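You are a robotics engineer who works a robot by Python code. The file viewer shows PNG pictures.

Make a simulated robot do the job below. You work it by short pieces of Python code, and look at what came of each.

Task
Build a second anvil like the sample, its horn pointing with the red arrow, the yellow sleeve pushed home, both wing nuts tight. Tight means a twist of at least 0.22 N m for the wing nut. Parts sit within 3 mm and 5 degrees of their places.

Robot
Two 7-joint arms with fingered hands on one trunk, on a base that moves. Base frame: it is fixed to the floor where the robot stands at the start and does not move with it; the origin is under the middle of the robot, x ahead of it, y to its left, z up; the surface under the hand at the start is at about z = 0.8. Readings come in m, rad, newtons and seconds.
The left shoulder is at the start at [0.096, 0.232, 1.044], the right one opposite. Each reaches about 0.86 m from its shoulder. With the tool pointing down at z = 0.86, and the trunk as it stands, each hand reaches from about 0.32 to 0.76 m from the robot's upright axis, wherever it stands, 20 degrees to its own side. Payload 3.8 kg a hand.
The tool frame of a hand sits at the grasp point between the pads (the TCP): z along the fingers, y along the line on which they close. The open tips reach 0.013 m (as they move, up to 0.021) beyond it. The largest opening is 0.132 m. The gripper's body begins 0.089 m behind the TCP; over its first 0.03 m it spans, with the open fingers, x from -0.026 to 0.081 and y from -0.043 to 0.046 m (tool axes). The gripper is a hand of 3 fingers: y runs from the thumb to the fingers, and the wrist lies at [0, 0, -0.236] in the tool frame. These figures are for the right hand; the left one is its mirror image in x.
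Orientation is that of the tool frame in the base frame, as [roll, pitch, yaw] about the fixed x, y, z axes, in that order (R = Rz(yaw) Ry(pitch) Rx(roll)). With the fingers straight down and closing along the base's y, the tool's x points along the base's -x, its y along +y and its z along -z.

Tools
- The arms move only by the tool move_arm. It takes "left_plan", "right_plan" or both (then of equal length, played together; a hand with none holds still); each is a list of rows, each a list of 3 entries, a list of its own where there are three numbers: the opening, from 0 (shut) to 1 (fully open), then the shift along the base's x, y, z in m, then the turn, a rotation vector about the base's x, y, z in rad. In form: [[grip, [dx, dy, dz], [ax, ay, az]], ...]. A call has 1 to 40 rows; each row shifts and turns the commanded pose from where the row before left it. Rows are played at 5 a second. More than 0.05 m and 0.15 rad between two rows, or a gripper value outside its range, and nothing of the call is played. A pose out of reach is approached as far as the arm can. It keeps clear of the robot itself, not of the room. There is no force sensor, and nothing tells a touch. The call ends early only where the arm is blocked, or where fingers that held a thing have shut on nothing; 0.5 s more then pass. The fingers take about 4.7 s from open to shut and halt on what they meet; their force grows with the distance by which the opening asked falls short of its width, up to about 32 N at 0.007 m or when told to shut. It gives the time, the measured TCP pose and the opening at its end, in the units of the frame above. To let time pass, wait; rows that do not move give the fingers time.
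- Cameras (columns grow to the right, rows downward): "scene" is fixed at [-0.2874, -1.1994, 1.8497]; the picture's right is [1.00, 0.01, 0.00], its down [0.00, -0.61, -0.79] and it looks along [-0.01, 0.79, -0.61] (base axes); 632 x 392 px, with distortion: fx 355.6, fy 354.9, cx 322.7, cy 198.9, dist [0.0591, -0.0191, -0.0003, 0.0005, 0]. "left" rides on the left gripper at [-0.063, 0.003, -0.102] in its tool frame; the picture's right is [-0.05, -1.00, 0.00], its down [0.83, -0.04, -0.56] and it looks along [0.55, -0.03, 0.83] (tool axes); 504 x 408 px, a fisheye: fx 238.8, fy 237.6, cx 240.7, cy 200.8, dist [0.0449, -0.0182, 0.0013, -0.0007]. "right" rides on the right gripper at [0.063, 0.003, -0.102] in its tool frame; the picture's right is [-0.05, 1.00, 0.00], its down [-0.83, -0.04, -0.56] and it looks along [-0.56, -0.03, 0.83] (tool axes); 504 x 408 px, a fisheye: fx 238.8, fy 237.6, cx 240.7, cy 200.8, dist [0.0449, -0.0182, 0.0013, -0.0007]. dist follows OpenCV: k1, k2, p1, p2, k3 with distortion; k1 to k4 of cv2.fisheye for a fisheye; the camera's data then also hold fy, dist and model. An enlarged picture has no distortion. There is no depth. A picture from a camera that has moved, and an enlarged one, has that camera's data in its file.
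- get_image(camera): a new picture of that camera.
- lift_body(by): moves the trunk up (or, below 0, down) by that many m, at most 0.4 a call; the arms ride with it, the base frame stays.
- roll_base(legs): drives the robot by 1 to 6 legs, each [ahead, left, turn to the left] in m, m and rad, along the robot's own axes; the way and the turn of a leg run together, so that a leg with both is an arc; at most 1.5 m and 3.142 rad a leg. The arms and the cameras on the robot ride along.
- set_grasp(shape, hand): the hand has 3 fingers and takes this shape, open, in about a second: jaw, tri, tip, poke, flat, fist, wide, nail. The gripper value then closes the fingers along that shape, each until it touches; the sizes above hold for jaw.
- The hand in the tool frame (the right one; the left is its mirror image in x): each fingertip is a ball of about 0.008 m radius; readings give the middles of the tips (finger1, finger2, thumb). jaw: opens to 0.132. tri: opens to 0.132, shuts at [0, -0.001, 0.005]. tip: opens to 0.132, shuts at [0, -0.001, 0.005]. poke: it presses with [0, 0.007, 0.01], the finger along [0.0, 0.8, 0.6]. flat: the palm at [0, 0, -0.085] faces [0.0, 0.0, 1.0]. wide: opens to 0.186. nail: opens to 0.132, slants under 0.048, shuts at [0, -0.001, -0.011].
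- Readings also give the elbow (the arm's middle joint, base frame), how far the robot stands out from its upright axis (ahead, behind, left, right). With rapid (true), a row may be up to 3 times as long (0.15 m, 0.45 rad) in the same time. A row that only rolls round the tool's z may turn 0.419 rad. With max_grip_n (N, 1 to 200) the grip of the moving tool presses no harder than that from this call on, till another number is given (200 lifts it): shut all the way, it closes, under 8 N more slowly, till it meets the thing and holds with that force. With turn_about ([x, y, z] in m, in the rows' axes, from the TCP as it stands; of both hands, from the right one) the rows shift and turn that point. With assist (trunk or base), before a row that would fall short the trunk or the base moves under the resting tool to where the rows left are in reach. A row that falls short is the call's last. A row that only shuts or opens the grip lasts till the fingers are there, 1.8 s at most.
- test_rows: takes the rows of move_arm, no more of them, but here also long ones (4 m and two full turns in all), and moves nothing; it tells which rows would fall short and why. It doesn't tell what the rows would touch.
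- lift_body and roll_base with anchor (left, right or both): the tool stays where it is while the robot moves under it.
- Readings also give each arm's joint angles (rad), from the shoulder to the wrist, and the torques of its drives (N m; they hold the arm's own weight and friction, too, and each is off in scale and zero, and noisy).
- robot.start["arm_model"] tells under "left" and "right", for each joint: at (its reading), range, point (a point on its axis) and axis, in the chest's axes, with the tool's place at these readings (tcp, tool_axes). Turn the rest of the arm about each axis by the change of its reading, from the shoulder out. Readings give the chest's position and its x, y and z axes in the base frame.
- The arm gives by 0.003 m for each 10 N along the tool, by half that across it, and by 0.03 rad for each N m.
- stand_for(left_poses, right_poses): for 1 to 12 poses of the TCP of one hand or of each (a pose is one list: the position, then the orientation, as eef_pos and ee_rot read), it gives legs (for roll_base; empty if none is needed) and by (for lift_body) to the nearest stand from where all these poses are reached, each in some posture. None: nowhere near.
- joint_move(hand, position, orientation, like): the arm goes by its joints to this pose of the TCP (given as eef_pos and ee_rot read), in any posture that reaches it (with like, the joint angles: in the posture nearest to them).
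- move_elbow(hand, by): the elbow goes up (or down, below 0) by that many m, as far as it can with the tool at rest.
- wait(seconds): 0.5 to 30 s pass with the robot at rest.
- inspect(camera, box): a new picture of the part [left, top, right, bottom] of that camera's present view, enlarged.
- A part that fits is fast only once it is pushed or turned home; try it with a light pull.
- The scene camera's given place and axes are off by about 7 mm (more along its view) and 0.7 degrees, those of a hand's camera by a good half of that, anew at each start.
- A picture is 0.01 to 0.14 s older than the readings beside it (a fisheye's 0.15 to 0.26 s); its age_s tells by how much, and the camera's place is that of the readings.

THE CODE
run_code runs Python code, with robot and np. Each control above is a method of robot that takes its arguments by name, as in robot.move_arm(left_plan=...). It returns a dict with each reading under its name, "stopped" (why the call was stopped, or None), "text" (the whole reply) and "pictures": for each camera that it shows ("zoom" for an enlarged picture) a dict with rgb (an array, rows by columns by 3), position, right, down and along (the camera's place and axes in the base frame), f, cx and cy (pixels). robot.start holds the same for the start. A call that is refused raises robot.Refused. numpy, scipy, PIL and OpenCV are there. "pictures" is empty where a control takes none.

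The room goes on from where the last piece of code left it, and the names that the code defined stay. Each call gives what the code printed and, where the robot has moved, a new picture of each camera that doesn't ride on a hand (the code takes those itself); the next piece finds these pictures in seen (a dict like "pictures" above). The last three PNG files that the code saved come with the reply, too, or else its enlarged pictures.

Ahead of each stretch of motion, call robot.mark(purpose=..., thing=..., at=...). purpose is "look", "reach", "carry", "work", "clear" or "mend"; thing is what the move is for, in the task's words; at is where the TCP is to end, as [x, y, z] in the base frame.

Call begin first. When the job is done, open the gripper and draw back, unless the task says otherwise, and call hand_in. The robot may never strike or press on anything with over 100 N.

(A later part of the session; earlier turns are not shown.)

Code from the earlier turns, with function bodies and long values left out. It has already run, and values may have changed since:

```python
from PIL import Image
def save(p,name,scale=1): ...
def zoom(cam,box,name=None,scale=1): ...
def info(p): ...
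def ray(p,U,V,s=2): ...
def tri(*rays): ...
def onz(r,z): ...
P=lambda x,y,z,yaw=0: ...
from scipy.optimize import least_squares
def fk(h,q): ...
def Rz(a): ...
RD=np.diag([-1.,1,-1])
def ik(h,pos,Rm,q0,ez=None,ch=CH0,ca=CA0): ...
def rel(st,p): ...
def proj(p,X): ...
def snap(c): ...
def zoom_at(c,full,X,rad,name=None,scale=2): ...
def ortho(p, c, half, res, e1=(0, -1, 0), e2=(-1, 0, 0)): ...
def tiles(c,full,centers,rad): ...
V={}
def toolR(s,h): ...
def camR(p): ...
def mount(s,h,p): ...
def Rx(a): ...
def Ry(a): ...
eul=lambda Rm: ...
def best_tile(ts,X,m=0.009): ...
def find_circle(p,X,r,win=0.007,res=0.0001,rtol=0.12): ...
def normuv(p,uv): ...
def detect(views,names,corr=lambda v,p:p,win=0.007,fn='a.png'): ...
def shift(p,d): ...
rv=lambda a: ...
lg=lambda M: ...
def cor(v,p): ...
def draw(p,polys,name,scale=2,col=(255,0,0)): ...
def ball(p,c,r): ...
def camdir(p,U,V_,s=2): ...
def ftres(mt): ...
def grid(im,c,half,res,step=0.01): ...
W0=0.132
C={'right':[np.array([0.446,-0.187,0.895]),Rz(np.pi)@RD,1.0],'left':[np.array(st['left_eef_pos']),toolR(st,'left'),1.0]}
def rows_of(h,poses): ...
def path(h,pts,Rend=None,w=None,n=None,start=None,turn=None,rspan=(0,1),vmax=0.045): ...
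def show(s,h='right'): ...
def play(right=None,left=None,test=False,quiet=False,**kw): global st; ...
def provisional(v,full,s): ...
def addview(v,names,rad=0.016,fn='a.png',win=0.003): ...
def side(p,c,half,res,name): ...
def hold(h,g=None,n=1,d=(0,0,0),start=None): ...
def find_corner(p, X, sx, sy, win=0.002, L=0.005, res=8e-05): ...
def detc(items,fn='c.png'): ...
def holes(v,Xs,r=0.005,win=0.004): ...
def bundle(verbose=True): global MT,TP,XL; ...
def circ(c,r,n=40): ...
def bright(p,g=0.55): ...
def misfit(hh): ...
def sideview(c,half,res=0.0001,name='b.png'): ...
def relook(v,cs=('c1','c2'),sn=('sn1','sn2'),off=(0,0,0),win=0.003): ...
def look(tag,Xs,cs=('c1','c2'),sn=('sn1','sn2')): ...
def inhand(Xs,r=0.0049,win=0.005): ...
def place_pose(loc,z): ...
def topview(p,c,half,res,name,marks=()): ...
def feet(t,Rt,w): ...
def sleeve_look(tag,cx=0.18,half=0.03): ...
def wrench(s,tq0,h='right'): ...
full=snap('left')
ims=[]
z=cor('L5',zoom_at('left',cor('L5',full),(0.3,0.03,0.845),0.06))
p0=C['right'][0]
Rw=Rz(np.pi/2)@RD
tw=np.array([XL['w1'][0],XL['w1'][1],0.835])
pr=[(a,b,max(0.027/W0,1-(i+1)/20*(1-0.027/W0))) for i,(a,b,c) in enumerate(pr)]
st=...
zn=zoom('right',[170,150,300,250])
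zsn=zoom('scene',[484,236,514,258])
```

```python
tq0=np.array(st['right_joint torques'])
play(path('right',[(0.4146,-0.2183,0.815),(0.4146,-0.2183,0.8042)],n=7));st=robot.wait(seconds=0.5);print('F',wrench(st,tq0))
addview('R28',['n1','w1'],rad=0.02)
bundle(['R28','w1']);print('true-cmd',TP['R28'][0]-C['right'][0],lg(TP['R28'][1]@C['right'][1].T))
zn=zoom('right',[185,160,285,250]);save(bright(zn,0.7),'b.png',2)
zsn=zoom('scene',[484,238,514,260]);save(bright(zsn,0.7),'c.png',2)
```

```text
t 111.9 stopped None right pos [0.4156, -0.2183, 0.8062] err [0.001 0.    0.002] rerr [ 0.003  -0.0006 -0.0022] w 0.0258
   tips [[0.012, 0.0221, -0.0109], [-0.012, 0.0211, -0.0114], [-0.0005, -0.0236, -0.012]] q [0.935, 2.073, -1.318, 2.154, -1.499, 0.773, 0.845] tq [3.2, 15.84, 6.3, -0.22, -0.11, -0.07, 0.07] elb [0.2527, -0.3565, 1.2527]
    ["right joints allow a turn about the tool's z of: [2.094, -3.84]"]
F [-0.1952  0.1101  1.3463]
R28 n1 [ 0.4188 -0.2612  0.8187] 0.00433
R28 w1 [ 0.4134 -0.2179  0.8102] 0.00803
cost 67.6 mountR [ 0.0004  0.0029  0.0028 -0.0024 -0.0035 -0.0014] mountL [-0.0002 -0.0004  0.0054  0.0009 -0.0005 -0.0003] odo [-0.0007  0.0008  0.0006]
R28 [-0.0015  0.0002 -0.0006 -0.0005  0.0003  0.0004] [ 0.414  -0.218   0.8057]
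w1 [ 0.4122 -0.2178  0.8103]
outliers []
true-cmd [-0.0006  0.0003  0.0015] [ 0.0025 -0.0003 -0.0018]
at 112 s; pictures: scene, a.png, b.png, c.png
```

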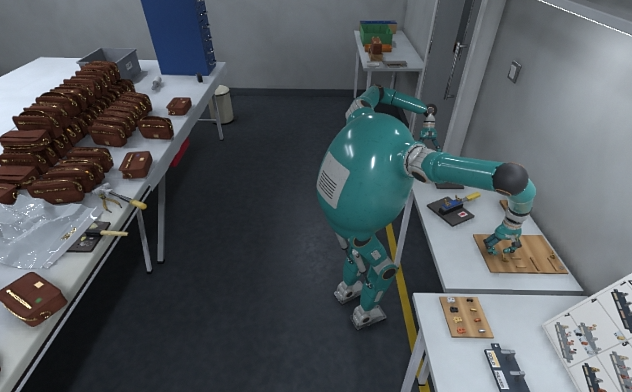

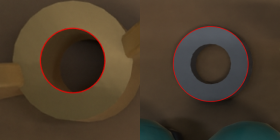

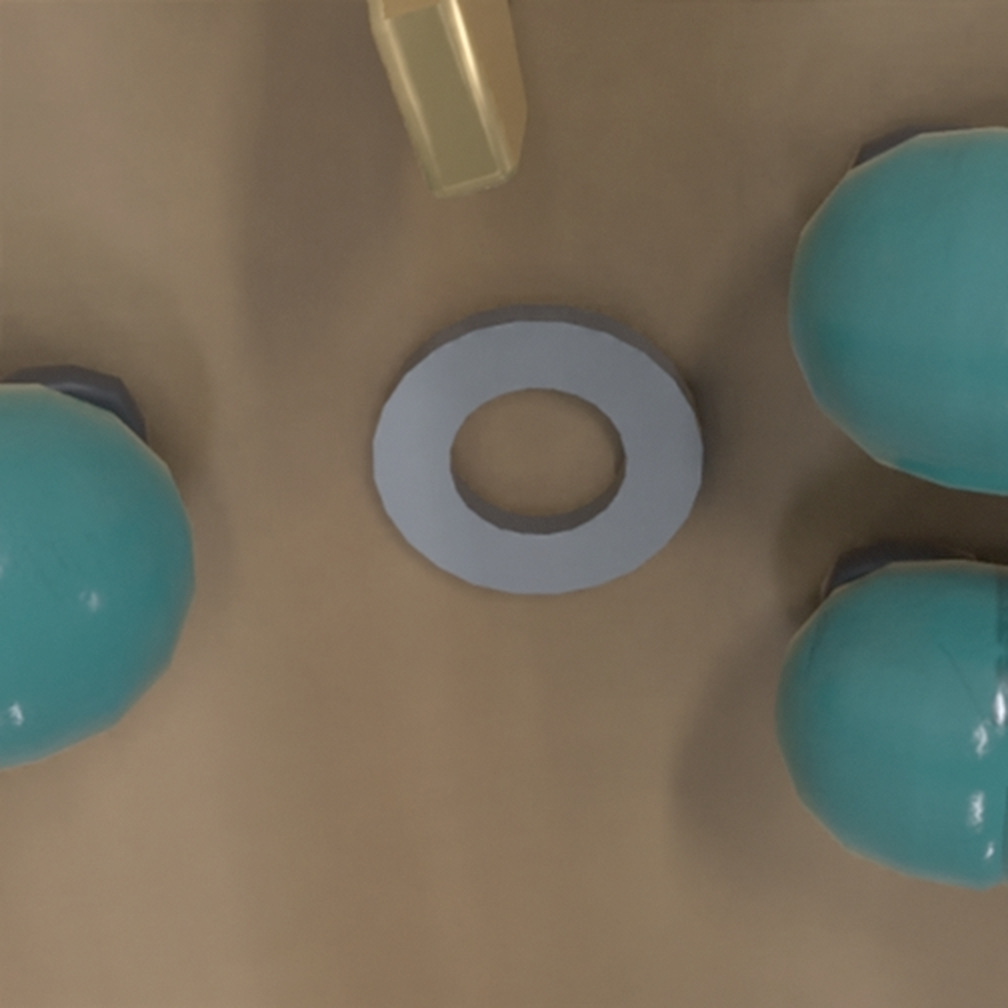

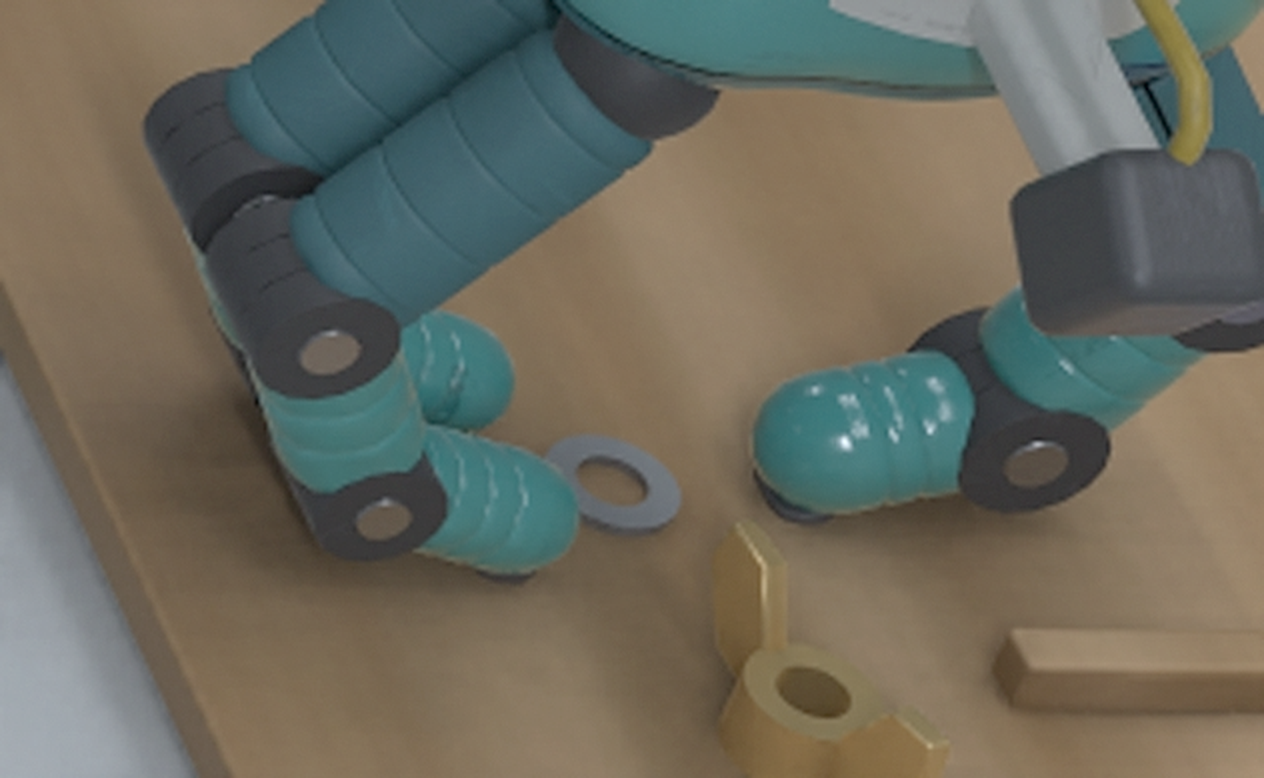

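```python
tq0=(np.array(st['right_joint torques'])+np.array([3.2, 15.84, 6.3, -0.22, -0.11, -0.07, 0.07]))/2
play(path('right',[(0.4146,-0.2182,0.8029)],n=2));print('F',wrench(st,tq0));st=robot.wait(seconds=0.5);print('F',wrench(st,tq0))
addview('R29',['n1','w1'],rad=0.02)
bundle(['R29','w1']);print('true-cmd',TP['R29'][0]-C['right'][0],lg(TP['R29'][1]@C['right'][1].T))
zn=zoom('right',[185,160,285,250]);save(bright(zn,0.7),'b.png',2)
```

```text
t 113.0 stopped None right pos [0.4158, -0.2181, 0.8059] err [0.0012 0.0001 0.003 ] rerr [ 0.003  -0.0026 -0.0022] w 0.0259
   tips [[0.012, 0.0221, -0.0109], [-0.012, 0.0211, -0.0114], [-0.0005, -0.0236, -0.012]] q [0.935, 2.072, -1.318, 2.154, -1.503, 0.771, 0.846] tq [2.56, 14.24, 5.78, -0.3, -0.06, 0.03, 0.05] elb [0.2527, -0.3565, 1.2527]
    ["right joints allow a turn about the tool's z of: [2.094, -3.84]"]
F [-0.0361 -0.1579 -4.4028]
F [-0.6374  0.2394 -2.9795]
R29 n1 [ 0.4188 -0.2612  0.8187] 0.00433
R29 w1 [ 0.4134 -0.218   0.8103] 0.00802
cost 69.9 mountR [ 0.0004  0.003   0.0028 -0.0024 -0.0034 -0.0016] mountL [-0.0001 -0.0004  0.0053  0.001  -0.0005 -0.0005] odo [-0.0007  0.0007  0.0006]
R29 [-0.0014  0.0002 -0.0006 -0.0007  0.0007  0.0003] [ 0.4144 -0.2179  0.8052]
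w1 [ 0.4123 -0.2179  0.8103]
outliers []
true-cmd [-0.0002  0.0003  0.0023] [ 0.0023 -0.0019 -0.0019]
at 114 s; pictures: scene, a.png, b.png
```

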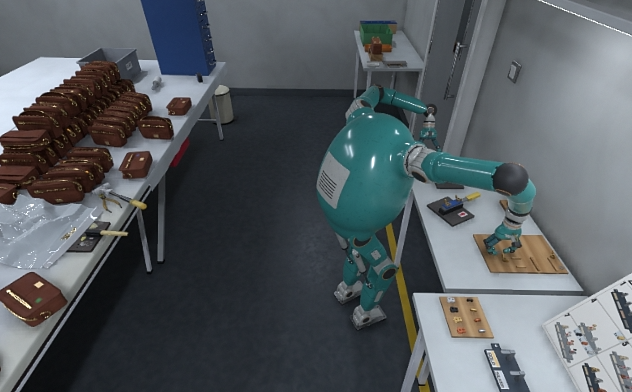

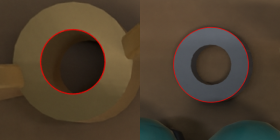

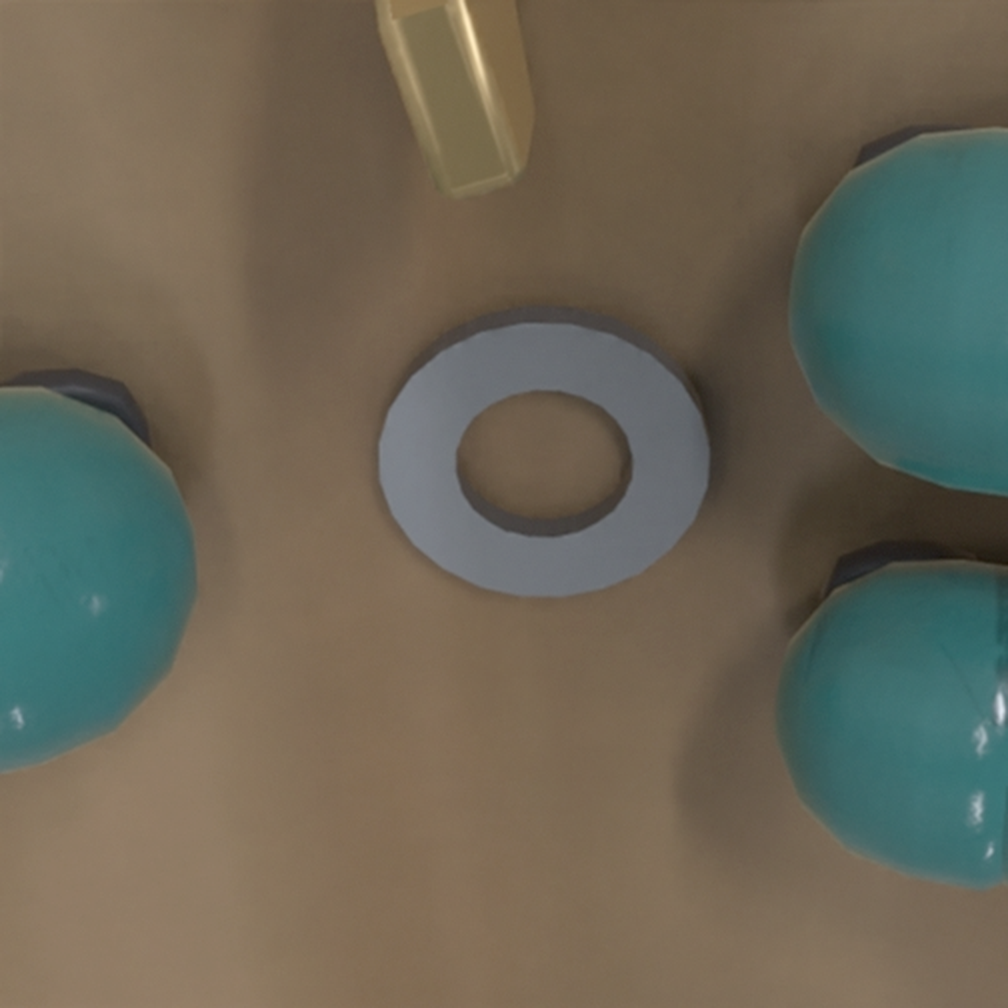

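```python
play(hold('right',0,1),max_grip_n=5);print('F',wrench(st,tq0));st=robot.wait(seconds=0.5);show(st);print('F',wrench(st,tq0))
zn=zoom('right',[200,170,275,240]);save(bright(zn,0.7),'b.png',2)
zsn=zoom('scene',[484,238,514,260]);save(bright(zsn,0.7),'c.png',2)
```

```text
t 115.3 stopped None right pos [0.4158, -0.218, 0.8061] err [0.0012 0.0002 0.0032] rerr [ 0.003  -0.0026 -0.0022] w 0.0033
   tips [[0.012, 0.0085, -0.0108], [-0.012, 0.0079, -0.0108], [-0.0003, -0.0133, -0.0118]] q [0.935, 2.072, -1.318, 2.154, -1.501, 0.773, 0.845] tq [2.95, 13.87, 5.43, -0.43, 0.01, 0.01, 0.02] elb [0.2527, -0.3565, 1.2527]
    ["right joints allow a turn about the tool's z of: [2.094, -3.84]"]
F [-0.057   0.0013 -5.0116]
t 115.8 stopped None right pos [0.416, -0.218, 0.8061] err [0.0014 0.0002 0.0032] rerr [ 0.003  -0.0026 -0.0022] w 0.0034
   tips [[0.0114, 0.0095, -0.0114], [-0.012, 0.0079, -0.0108], [0.0, -0.0129, -0.0127]] q [0.935, 2.072, -1.318, 2.154, -1.501, 0.773, 0.845] tq [2.95, 14.4, 5.23, 0.01, 0.07, 0.09, 0.0] elb [0.2527, -0.3565, 1.2527]
F [-0.7983  0.0734 -3.9282]
at 116 s; pictures: scene, b.png, c.png
```

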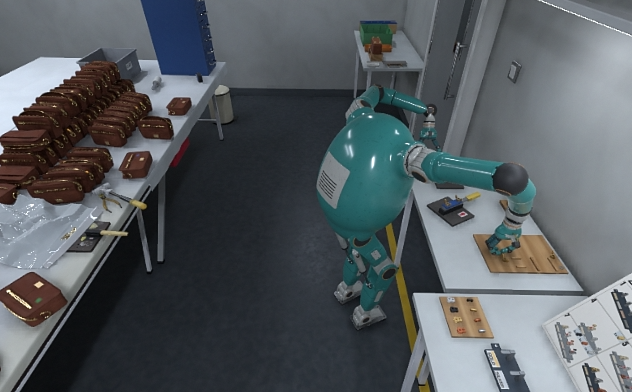

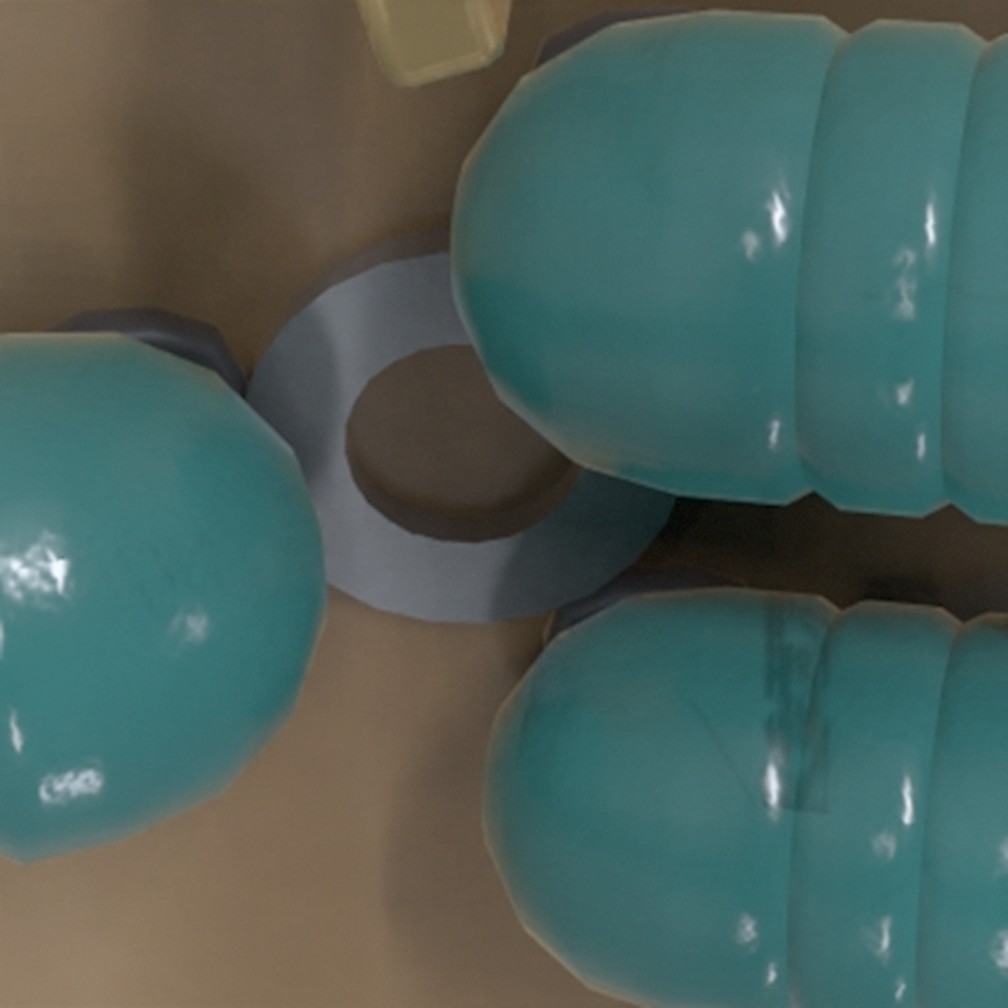

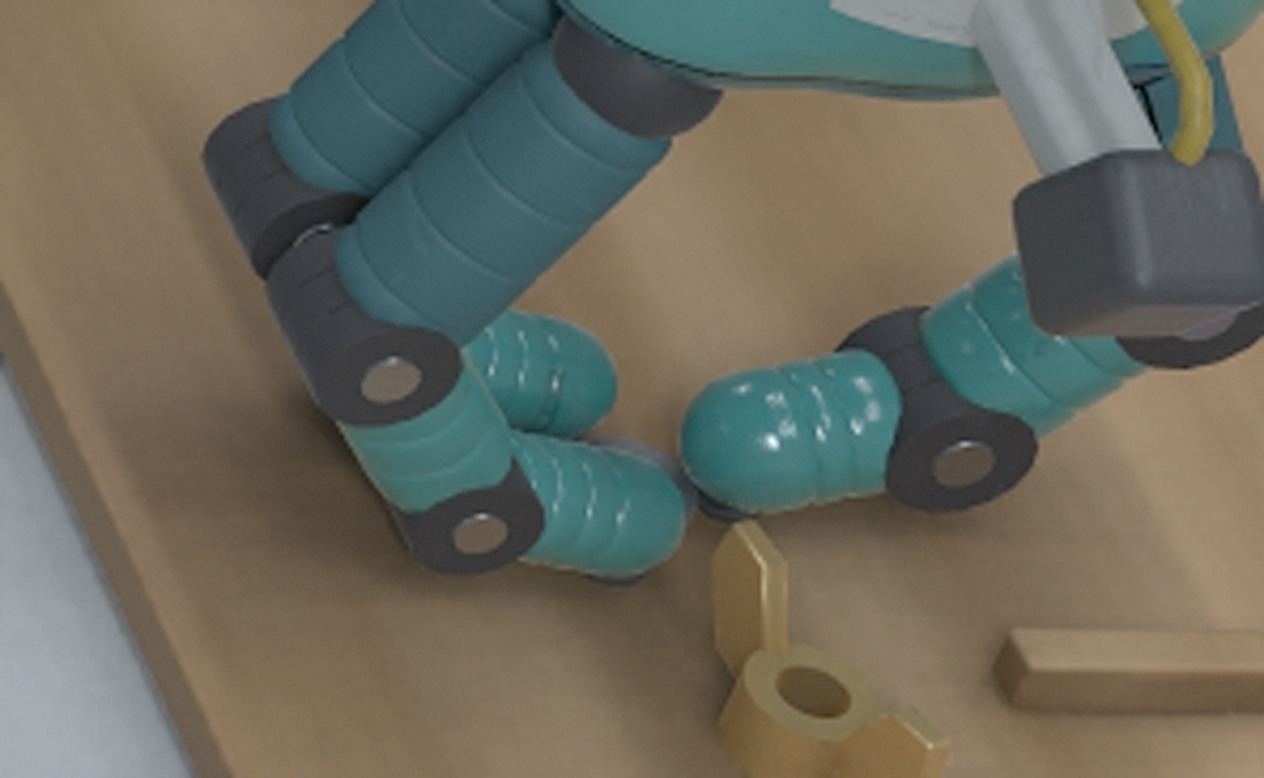

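```python
robot.mark(purpose='carry',thing='washer for the first wing nut',at=[0.38,0.285,0.852])
p0=C['right'][0]
play(path('right',[p0+[0,0,0.006],p0+[0,0,0.036]],n=7));st=robot.wait(seconds=0.5);show(st)
zn=zoom('right',[200,170,275,240]);save(bright(zn,0.7),'b.png',2)
zl=sideview((0.414,-0.218,0.846),(0.03,0.015),0.00005,'c.png')
```

```text
t 117.5 stopped None right pos [0.4133, -0.2188, 0.8393] err [-0.0013 -0.0006  0.0004] rerr [ 0.003  -0.0006 -0.0022] w 0.0034
   tips [[0.0114, 0.0095, -0.0114], [-0.012, 0.0079, -0.0108], [0.0004, -0.0121, -0.011]] q [0.967, 2.154, -1.276, 2.183, -1.403, 0.831, 0.782] tq [3.39, 14.89, 6.59, -0.55, 0.05, 0.03, -0.04] elb [0.2325, -0.3548, 1.2735]
    ["right joints allow a turn about the tool's z of: [2.269, -3.665]"]
t 118.0 stopped None right pos [0.4135, -0.2189, 0.8392] err [-0.0011 -0.0007  0.0003] rerr [ 0.003  -0.0006 -0.0022] w 0.0034
   tips [[0.0114, 0.0095, -0.0114], [-0.012, 0.0079, -0.0108], [0.0004, -0.0121, -0.011]] q [0.967, 2.154, -1.276, 2.182, -1.403, 0.831, 0.782] tq [2.99, 14.27, 6.53, -0.63, -0.04, -0.05, 0.01] elb [0.2325, -0.3548, 1.2735]
at 118 s; pictures: scene, b.png, c.png
```

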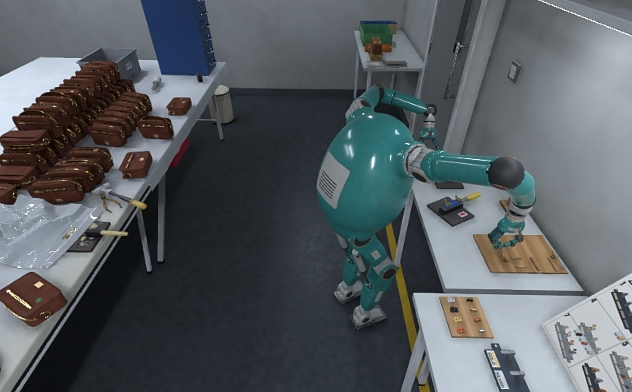

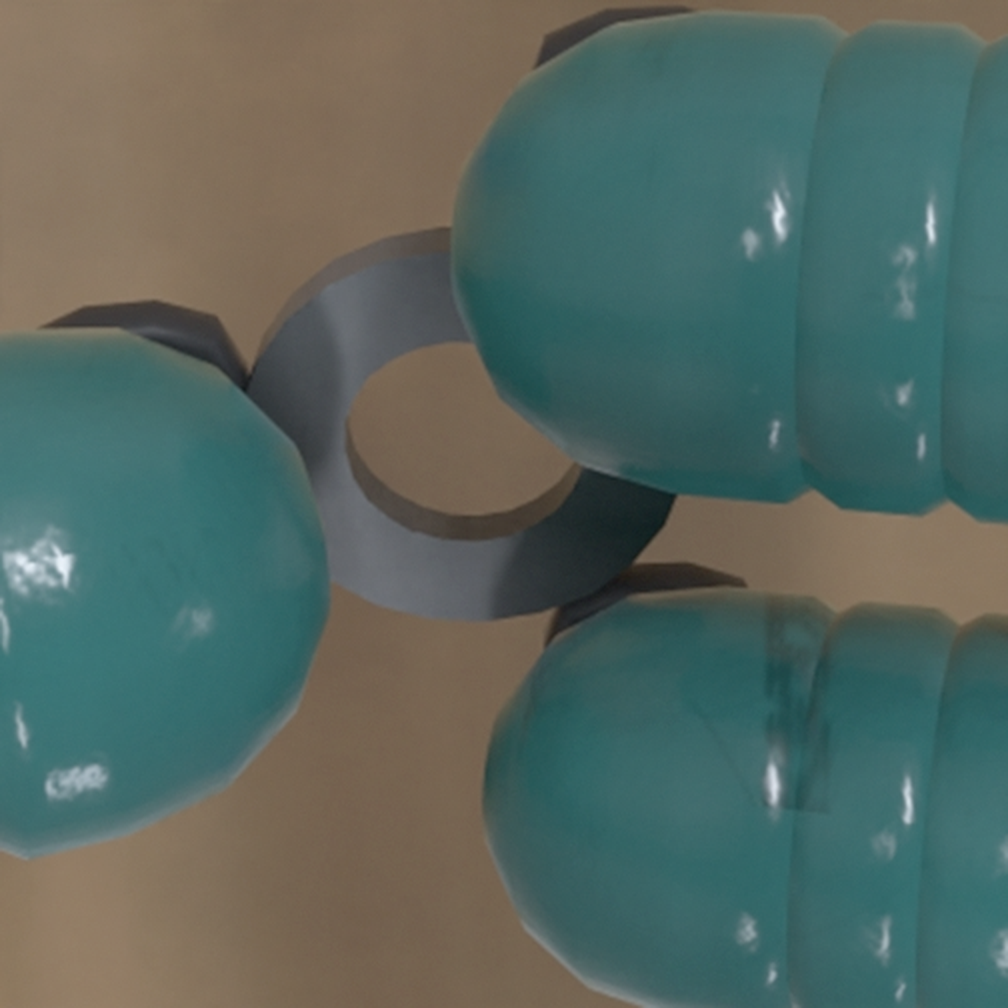

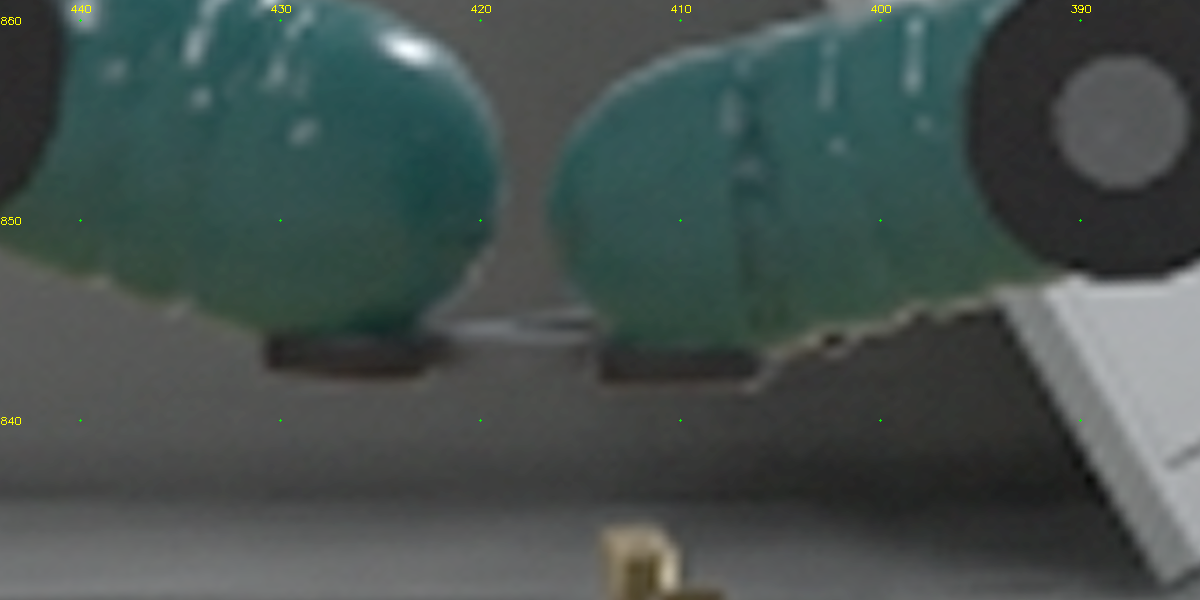

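```python
def intool(p): q=dict(p);q['position']=MT['right'][0];q['right'],q['down'],q['along']=MT['right'][1].T;return q
def fitc(pts):
    pts=np.array(pts);s=least_squares(lambda a:(np.hypot(pts[:,0]-a[0],pts[:,1]-a[1])-a[2])*1000,[*pts[:,:2].mean(0),0.004]);return np.r_[s.x[:2],pts[0,2]],s.x[2]
wl,rr=fitc([onz(ray(intool(zn),*U),-0.005) for U in [(346,432),(365,380),(420,346),(460,341),(366,497),(415,531),(470,540),(530,526),(572,487)]]);print(wl,rr)
Rw=Rz(np.pi/2)@RD;t=XL['s2']-Rw@wl;t[2]=0.8625;print(t)
p0=C['right'][0]
pr=path('right',[(0.416,-0.2,0.87),(0.42,-0.08,0.898),(0.405,0.12,0.898),(t[0]+0.003,t[1]-0.02,0.882),t],n=24)
if play(pr,test=True):
    play(pr);st=robot.wait(seconds=0.5)
    addview('R30',[])
    save(V['R30'][0],'a.png',2)
    zn=zoom('right',[200,160,275,235]);save(bright(zn,0.7),'b.png',2)
    zl=sideview((0.38,0.285,0.865),(0.03,0.015),0.00005,'c.png')
```

```text
[ 0.0005  0.0001 -0.005 ] 0.004323904356236684
[0.38   0.2854 0.8625]
every row is in reach
right fingertips at the last pose, as now bent (base frame): [[0.371, 0.273, 0.875], [0.372, 0.297, 0.875], [0.393, 0.285, 0.875]]
t 123.3 stopped None right pos [0.3799, 0.2857, 0.8631] err [-0.0001  0.0003  0.0006] rerr [ 0.003  -0.0006 -0.0022] w 0.0034
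   tips [[0.0114, 0.0095, -0.0114], [-0.0117, 0.008, -0.0099], [0.0004, -0.0121, -0.011]] q [1.625, 0.646, -1.148, 1.646, -1.737, 1.632, 1.794] tq [13.31, 6.35, 9.63, 1.33, -0.12, -0.17, 0.05] elb [0.416, -0.0127, 1.0895]
    ["right joints allow a turn about the tool's z of: [1.222, -4.712]"]
at 124 s; pictures: scene, a.png, b.png, c.png
```

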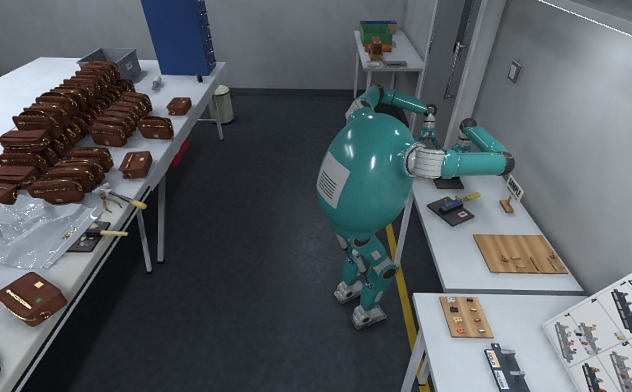

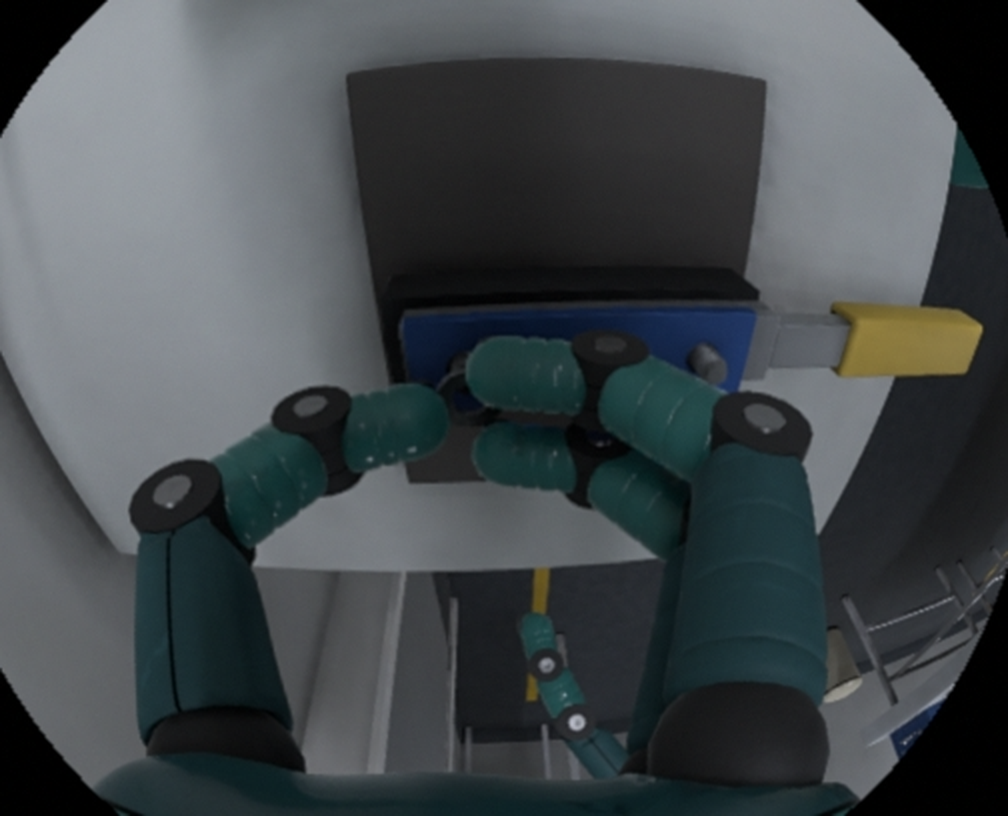

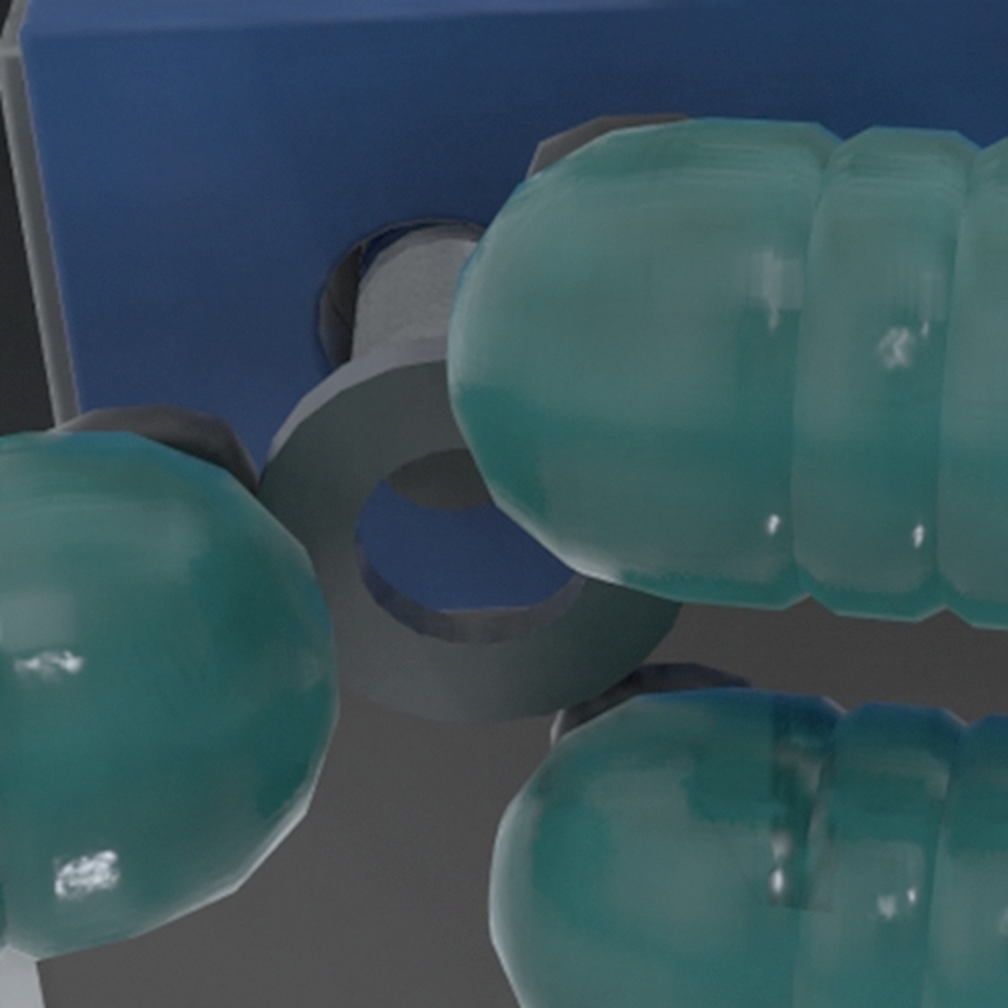

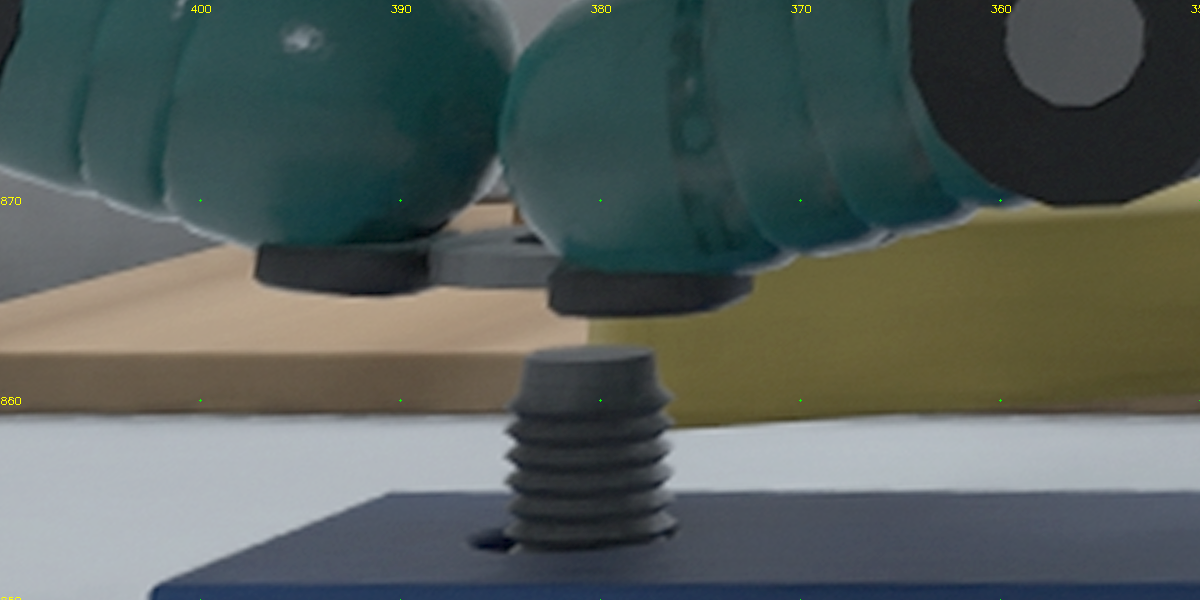

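```python
def fitr(pts,r,c0):
    pts=np.array(pts);s=least_squares(lambda a:(np.hypot(pts[:,0]-a[0],pts[:,1]-a[1])-r)*1000,c0);return np.r_[s.x,pts[0,2]],s.fun
pz=intool(zn)
sl,ff=fitr([onz(ray(pz,*U),0.00075) for U in [(384,483),(415,501),(455,510),(495,505)]],0.003,[0.001,0]);print(sl,ff)
wl,rr=fitc([onz(ray(pz,*U),-0.005) for U in [(355,540),(382,480),(425,455),(465,449),(375,600),(420,632),(480,643),(540,628),(582,590)]]);print(wl,rr)
d=C['right'][1]@(sl-wl);print(d)
assert np.linalg.norm(d[:2])<0.002
p0=C['right'][0];tq0=np.array(st['right_joint torques'])
play(path('right',[p0+[d[0],d[1],-0.002],p0+[d[0],d[1],-0.0056]],n=4));st=robot.wait(seconds=0.5);print('F',wrench(st,tq0))
zn=zoom('right',[200,160,275,235]);save(bright(zn,0.6),'b.png',2)
zl=sideview((0.38,0.285,0.865),(0.03,0.015),0.00005,'c.png')
```

```text
[ 0.0011 -0.0005  0.0008] [ 0.1222 -0.0937 -0.0827  0.1124]
[ 0.0003  0.0004 -0.005 ] 0.004283906371099992
[ 0.0008 -0.0008 -0.0058]
t 124.9 stopped None right pos [0.3807, 0.2852, 0.8588] err [-0.0002  0.0006  0.0019] rerr [ 0.003  -0.0006 -0.0022] w 0.0034
   tips [[0.0114, 0.0095, -0.0114], [-0.0117, 0.008, -0.0099], [0.0004, -0.0121, -0.011]] q [1.614, 0.646, -1.154, 1.642, -1.747, 1.623, 1.791] tq [13.34, 5.2, 9.47, 1.11, -0.07, -0.11, 0.04] elb [0.4168, -0.0122, 1.0827]
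    ["right joints allow a turn about the tool's z of: [1.222, -4.712]"]
F [-0.1424  0.0481 -0.2977]
at 125 s; pictures: scene, b.png, c.png
```

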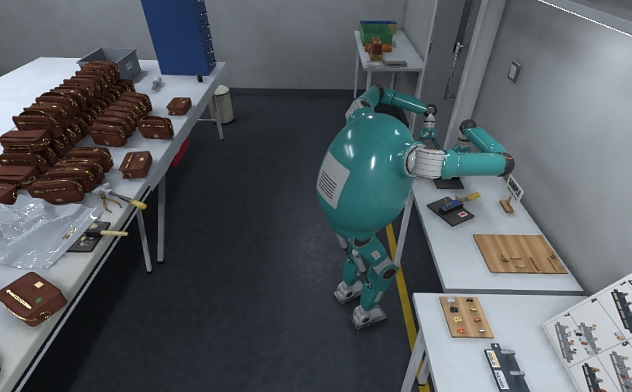

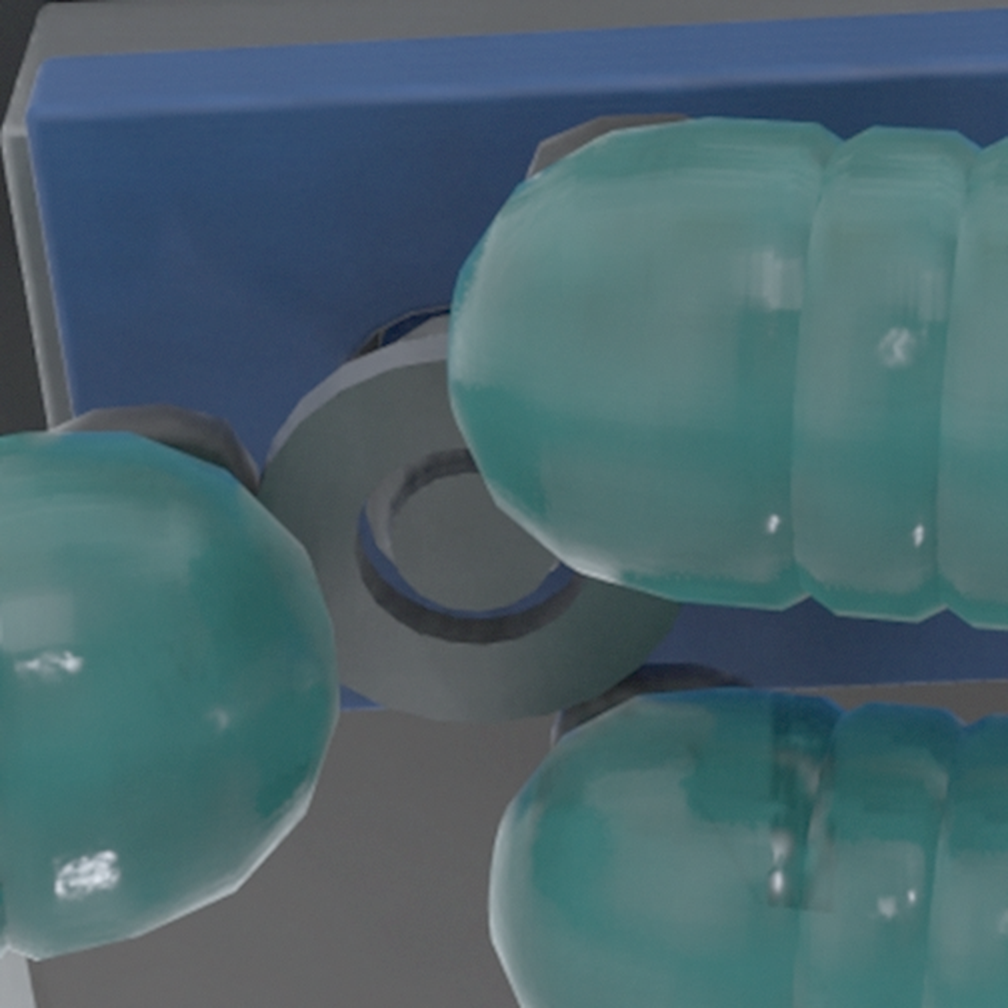

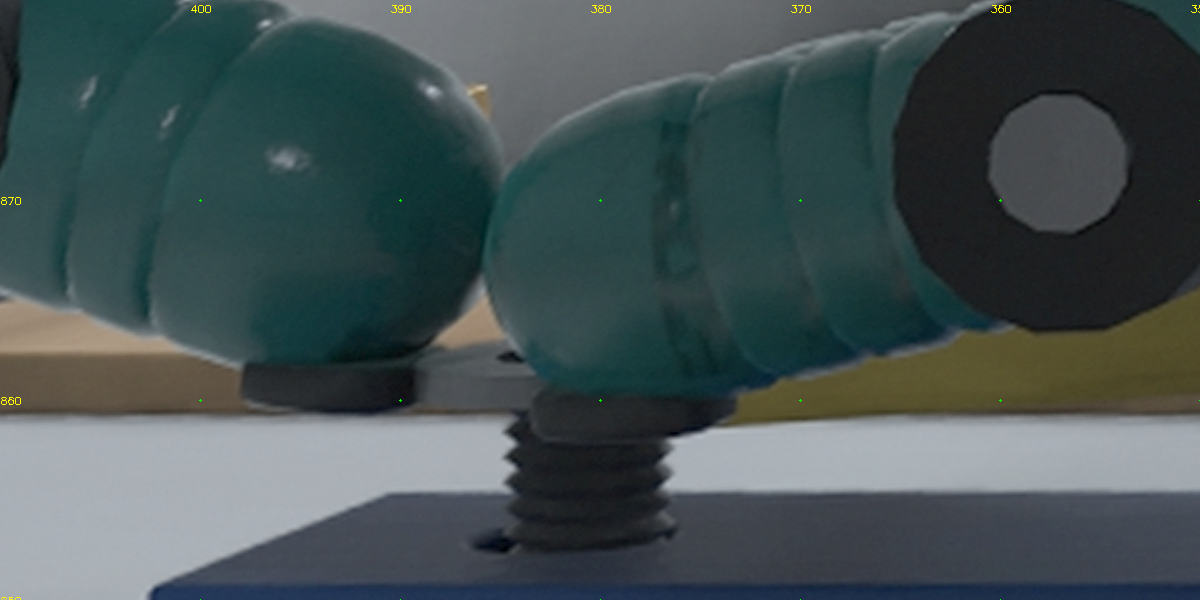

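```python
p0=C['right'][0]
play(path('right',[p0+[-0.0001,0,-0.0055]],n=4));print('F',wrench(st,tq0))
robot.mark(purpose='clear',thing='washer for the first wing nut',at=[0.381,0.2846,0.88])
play(hold('right',0.026/W0,1));st=robot.wait(seconds=0.5)
zn=zoom('right',[200,160,275,235]);save(bright(zn,0.6),'b.png',2)
zl=sideview((0.38,0.285,0.865),(0.03,0.015),0.00005,'c.png')
```

```text
t 126.4 stopped None right pos [0.3806, 0.2852, 0.8529] err [-0.0002  0.0006  0.0015] rerr [ 0.003  -0.0006 -0.0022] w 0.0034
   tips [[0.0114, 0.0095, -0.0114], [-0.0117, 0.008, -0.0099], [0.0004, -0.0121, -0.011]] q [1.607, 0.642, -1.159, 1.639, -1.754, 1.616, 1.787] tq [13.48, 5.38, 9.43, 1.16, -0.04, -0.11, -0.01] elb [0.4173, -0.0148, 1.0814]
    ["right joints allow a turn about the tool's z of: [1.222, -4.712]"]
F [-0.0582  0.4806 -1.2078]
t 127.6 stopped None right pos [0.3804, 0.2852, 0.8529] err [-0.0004  0.0006  0.0015] rerr [ 0.003  -0.0006 -0.0022] w 0.0247
   tips [[0.0119, 0.0212, -0.011], [-0.0112, 0.0209, -0.0099], [0.0, -0.0226, -0.0121]] q [1.607, 0.642, -1.159, 1.639, -1.754, 1.616, 1.789] tq [13.6, 6.19, 9.62, 1.28, 0.0, -0.05, 0.01] elb [0.4173, -0.0148, 1.0814]
    ["right joints allow a turn about the tool's z of: [1.222, -4.712]"]
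at 128 s; pictures: scene, b.png, c.png
```

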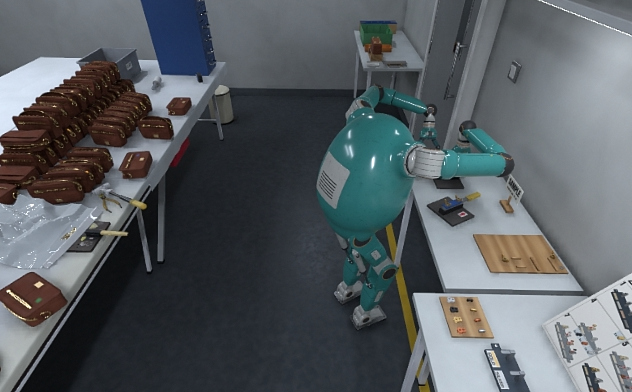

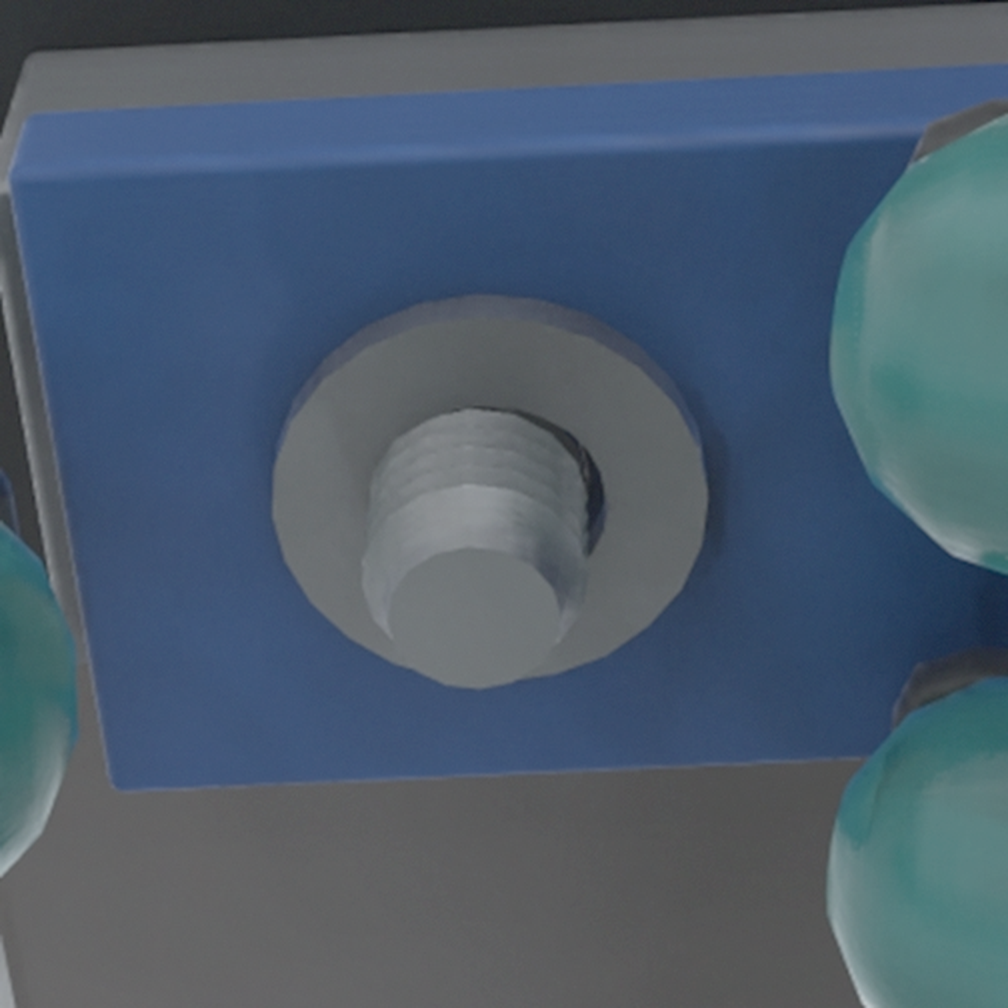

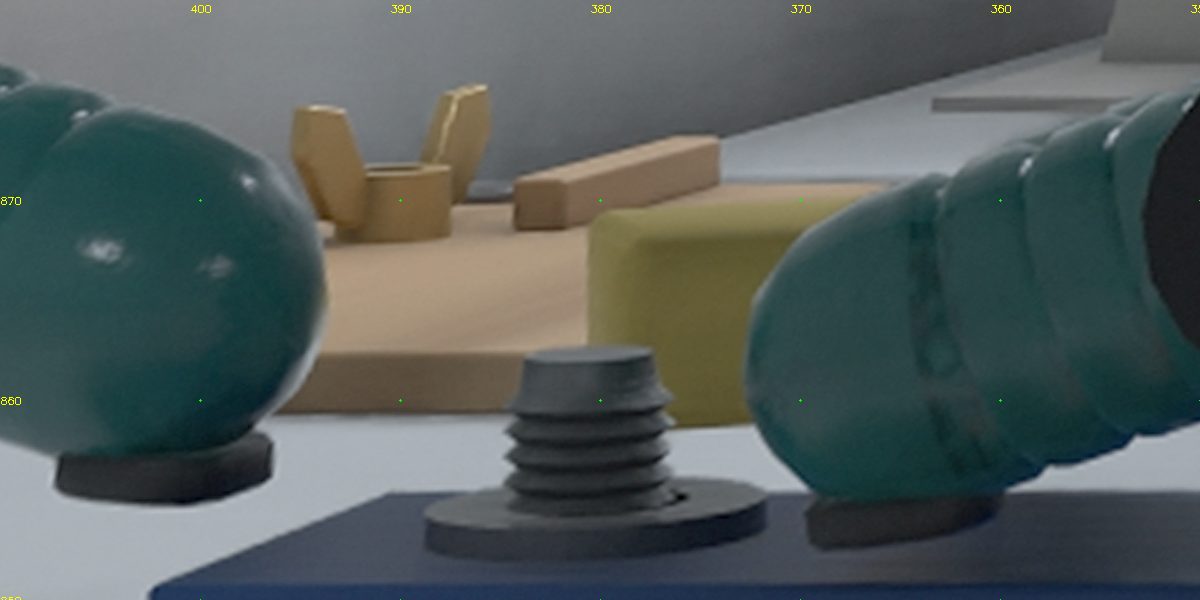

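```python
p0=C['right'][0]
play(path('right',[p0+[0,0,0.02],(0.39,0.255,0.902)],n=4),quiet=True)
robot.mark(purpose='reach',thing='first wing nut',at=[0.603,-0.239,0.823])
st=robot.set_grasp(shape='jaw',hand='right');C['right'][2]=1.0
R0n=Rz(np.radians(253))@RD;ax=R0n[:,0]
Rn=rv(ax*np.radians(-8))@R0n;print(Rn)
assert Rn[0,2]>0.1
tn=XL['n2']-Rn@[0,0.0026,0.004];tn[2]=0.851;print(tn)
n=26
pr=path('right',[(0.43,0.10,0.918),(0.50,-0.12,0.905),(0.575,-0.225,0.875),tn],n=n,turn=np.radians(163),rspan=(0,0.9))
out=[]
for i,(a,b,c) in enumerate(pr):
    f=min(1,(i+1)/21);Ri=Rz(np.radians(90+163*f))@RD@Rx(np.radians(-8)*min(1,(i+1)/22))
    out.append((a,Ri,max(0.019/W0,1-(i+1)/21*(1-0.019/W0))))
print(lg(out[-1][1]@Rn.T))
if play(out,test=True):
    play(out)
    st=robot.wait(seconds=0.7);show(st)
    addview('R31',['n2','w2'],rad=0.02)
    save(V['R31'][0],'b.png',2)
    zl=sideview((0.615,-0.24,0.87),(0.07,0.07),0.00015,'c.png')
```

```text
[[ 0.2924  0.947   0.1331]
 [ 0.9563 -0.2895 -0.0407]
 [-0.      0.1392 -0.9903]]
[ 0.6034 -0.2389  0.851 ]
[ 0. -0.  0.]
every row is in reach
right fingertips at the last pose, as now bent (base frame): [[0.677, -0.249, 0.856], [0.67, -0.272, 0.856], [0.535, -0.218, 0.837]]
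t 135.8 stopped None right pos [0.6028, -0.2378, 0.8509] err [-0.0006  0.0011 -0.0001] rerr [-0.002   0.0038 -0.0001] w 0.0191
   tips [[0.012, 0.0171, 0.0046], [-0.0118, 0.0177, 0.006], [-0.0001, -0.0191, 0.0038]] q [1.011, 1.782, -1.042, 1.524, -1.435, 1.107, -2.302] tq [6.16, 19.2, 8.82, -0.66, -0.2, -0.3, 0.04] elb [0.3135, -0.3363, 1.1862]
    ["right joints allow a turn about the tool's z of: [5.236, -0.698]"]
t 136.5 stopped None right pos [0.6025, -0.2378, 0.8511] err [-0.0009  0.0011  0.0001] rerr [-0.0035  0.0022 -0.0011] w 0.0191
   tips [[0.012, 0.0171, 0.0046], [-0.0118, 0.0177, 0.006], [-0.0001, -0.0191, 0.0038]] q [1.011, 1.784, -1.042, 1.525, -1.436, 1.107, -2.3] tq [6.46, 19.14, 8.94, -0.85, -0.1, -0.19, 0.0] elb [0.3138, -0.3363, 1.1882]
R31 n2 [ 0.6057 -0.2389  0.8188] 0.00428
R31 w2 [ 0.6126 -0.2917  0.8103] 0.00795
at 137 s; pictures: scene, a.png, b.png, c.png
```

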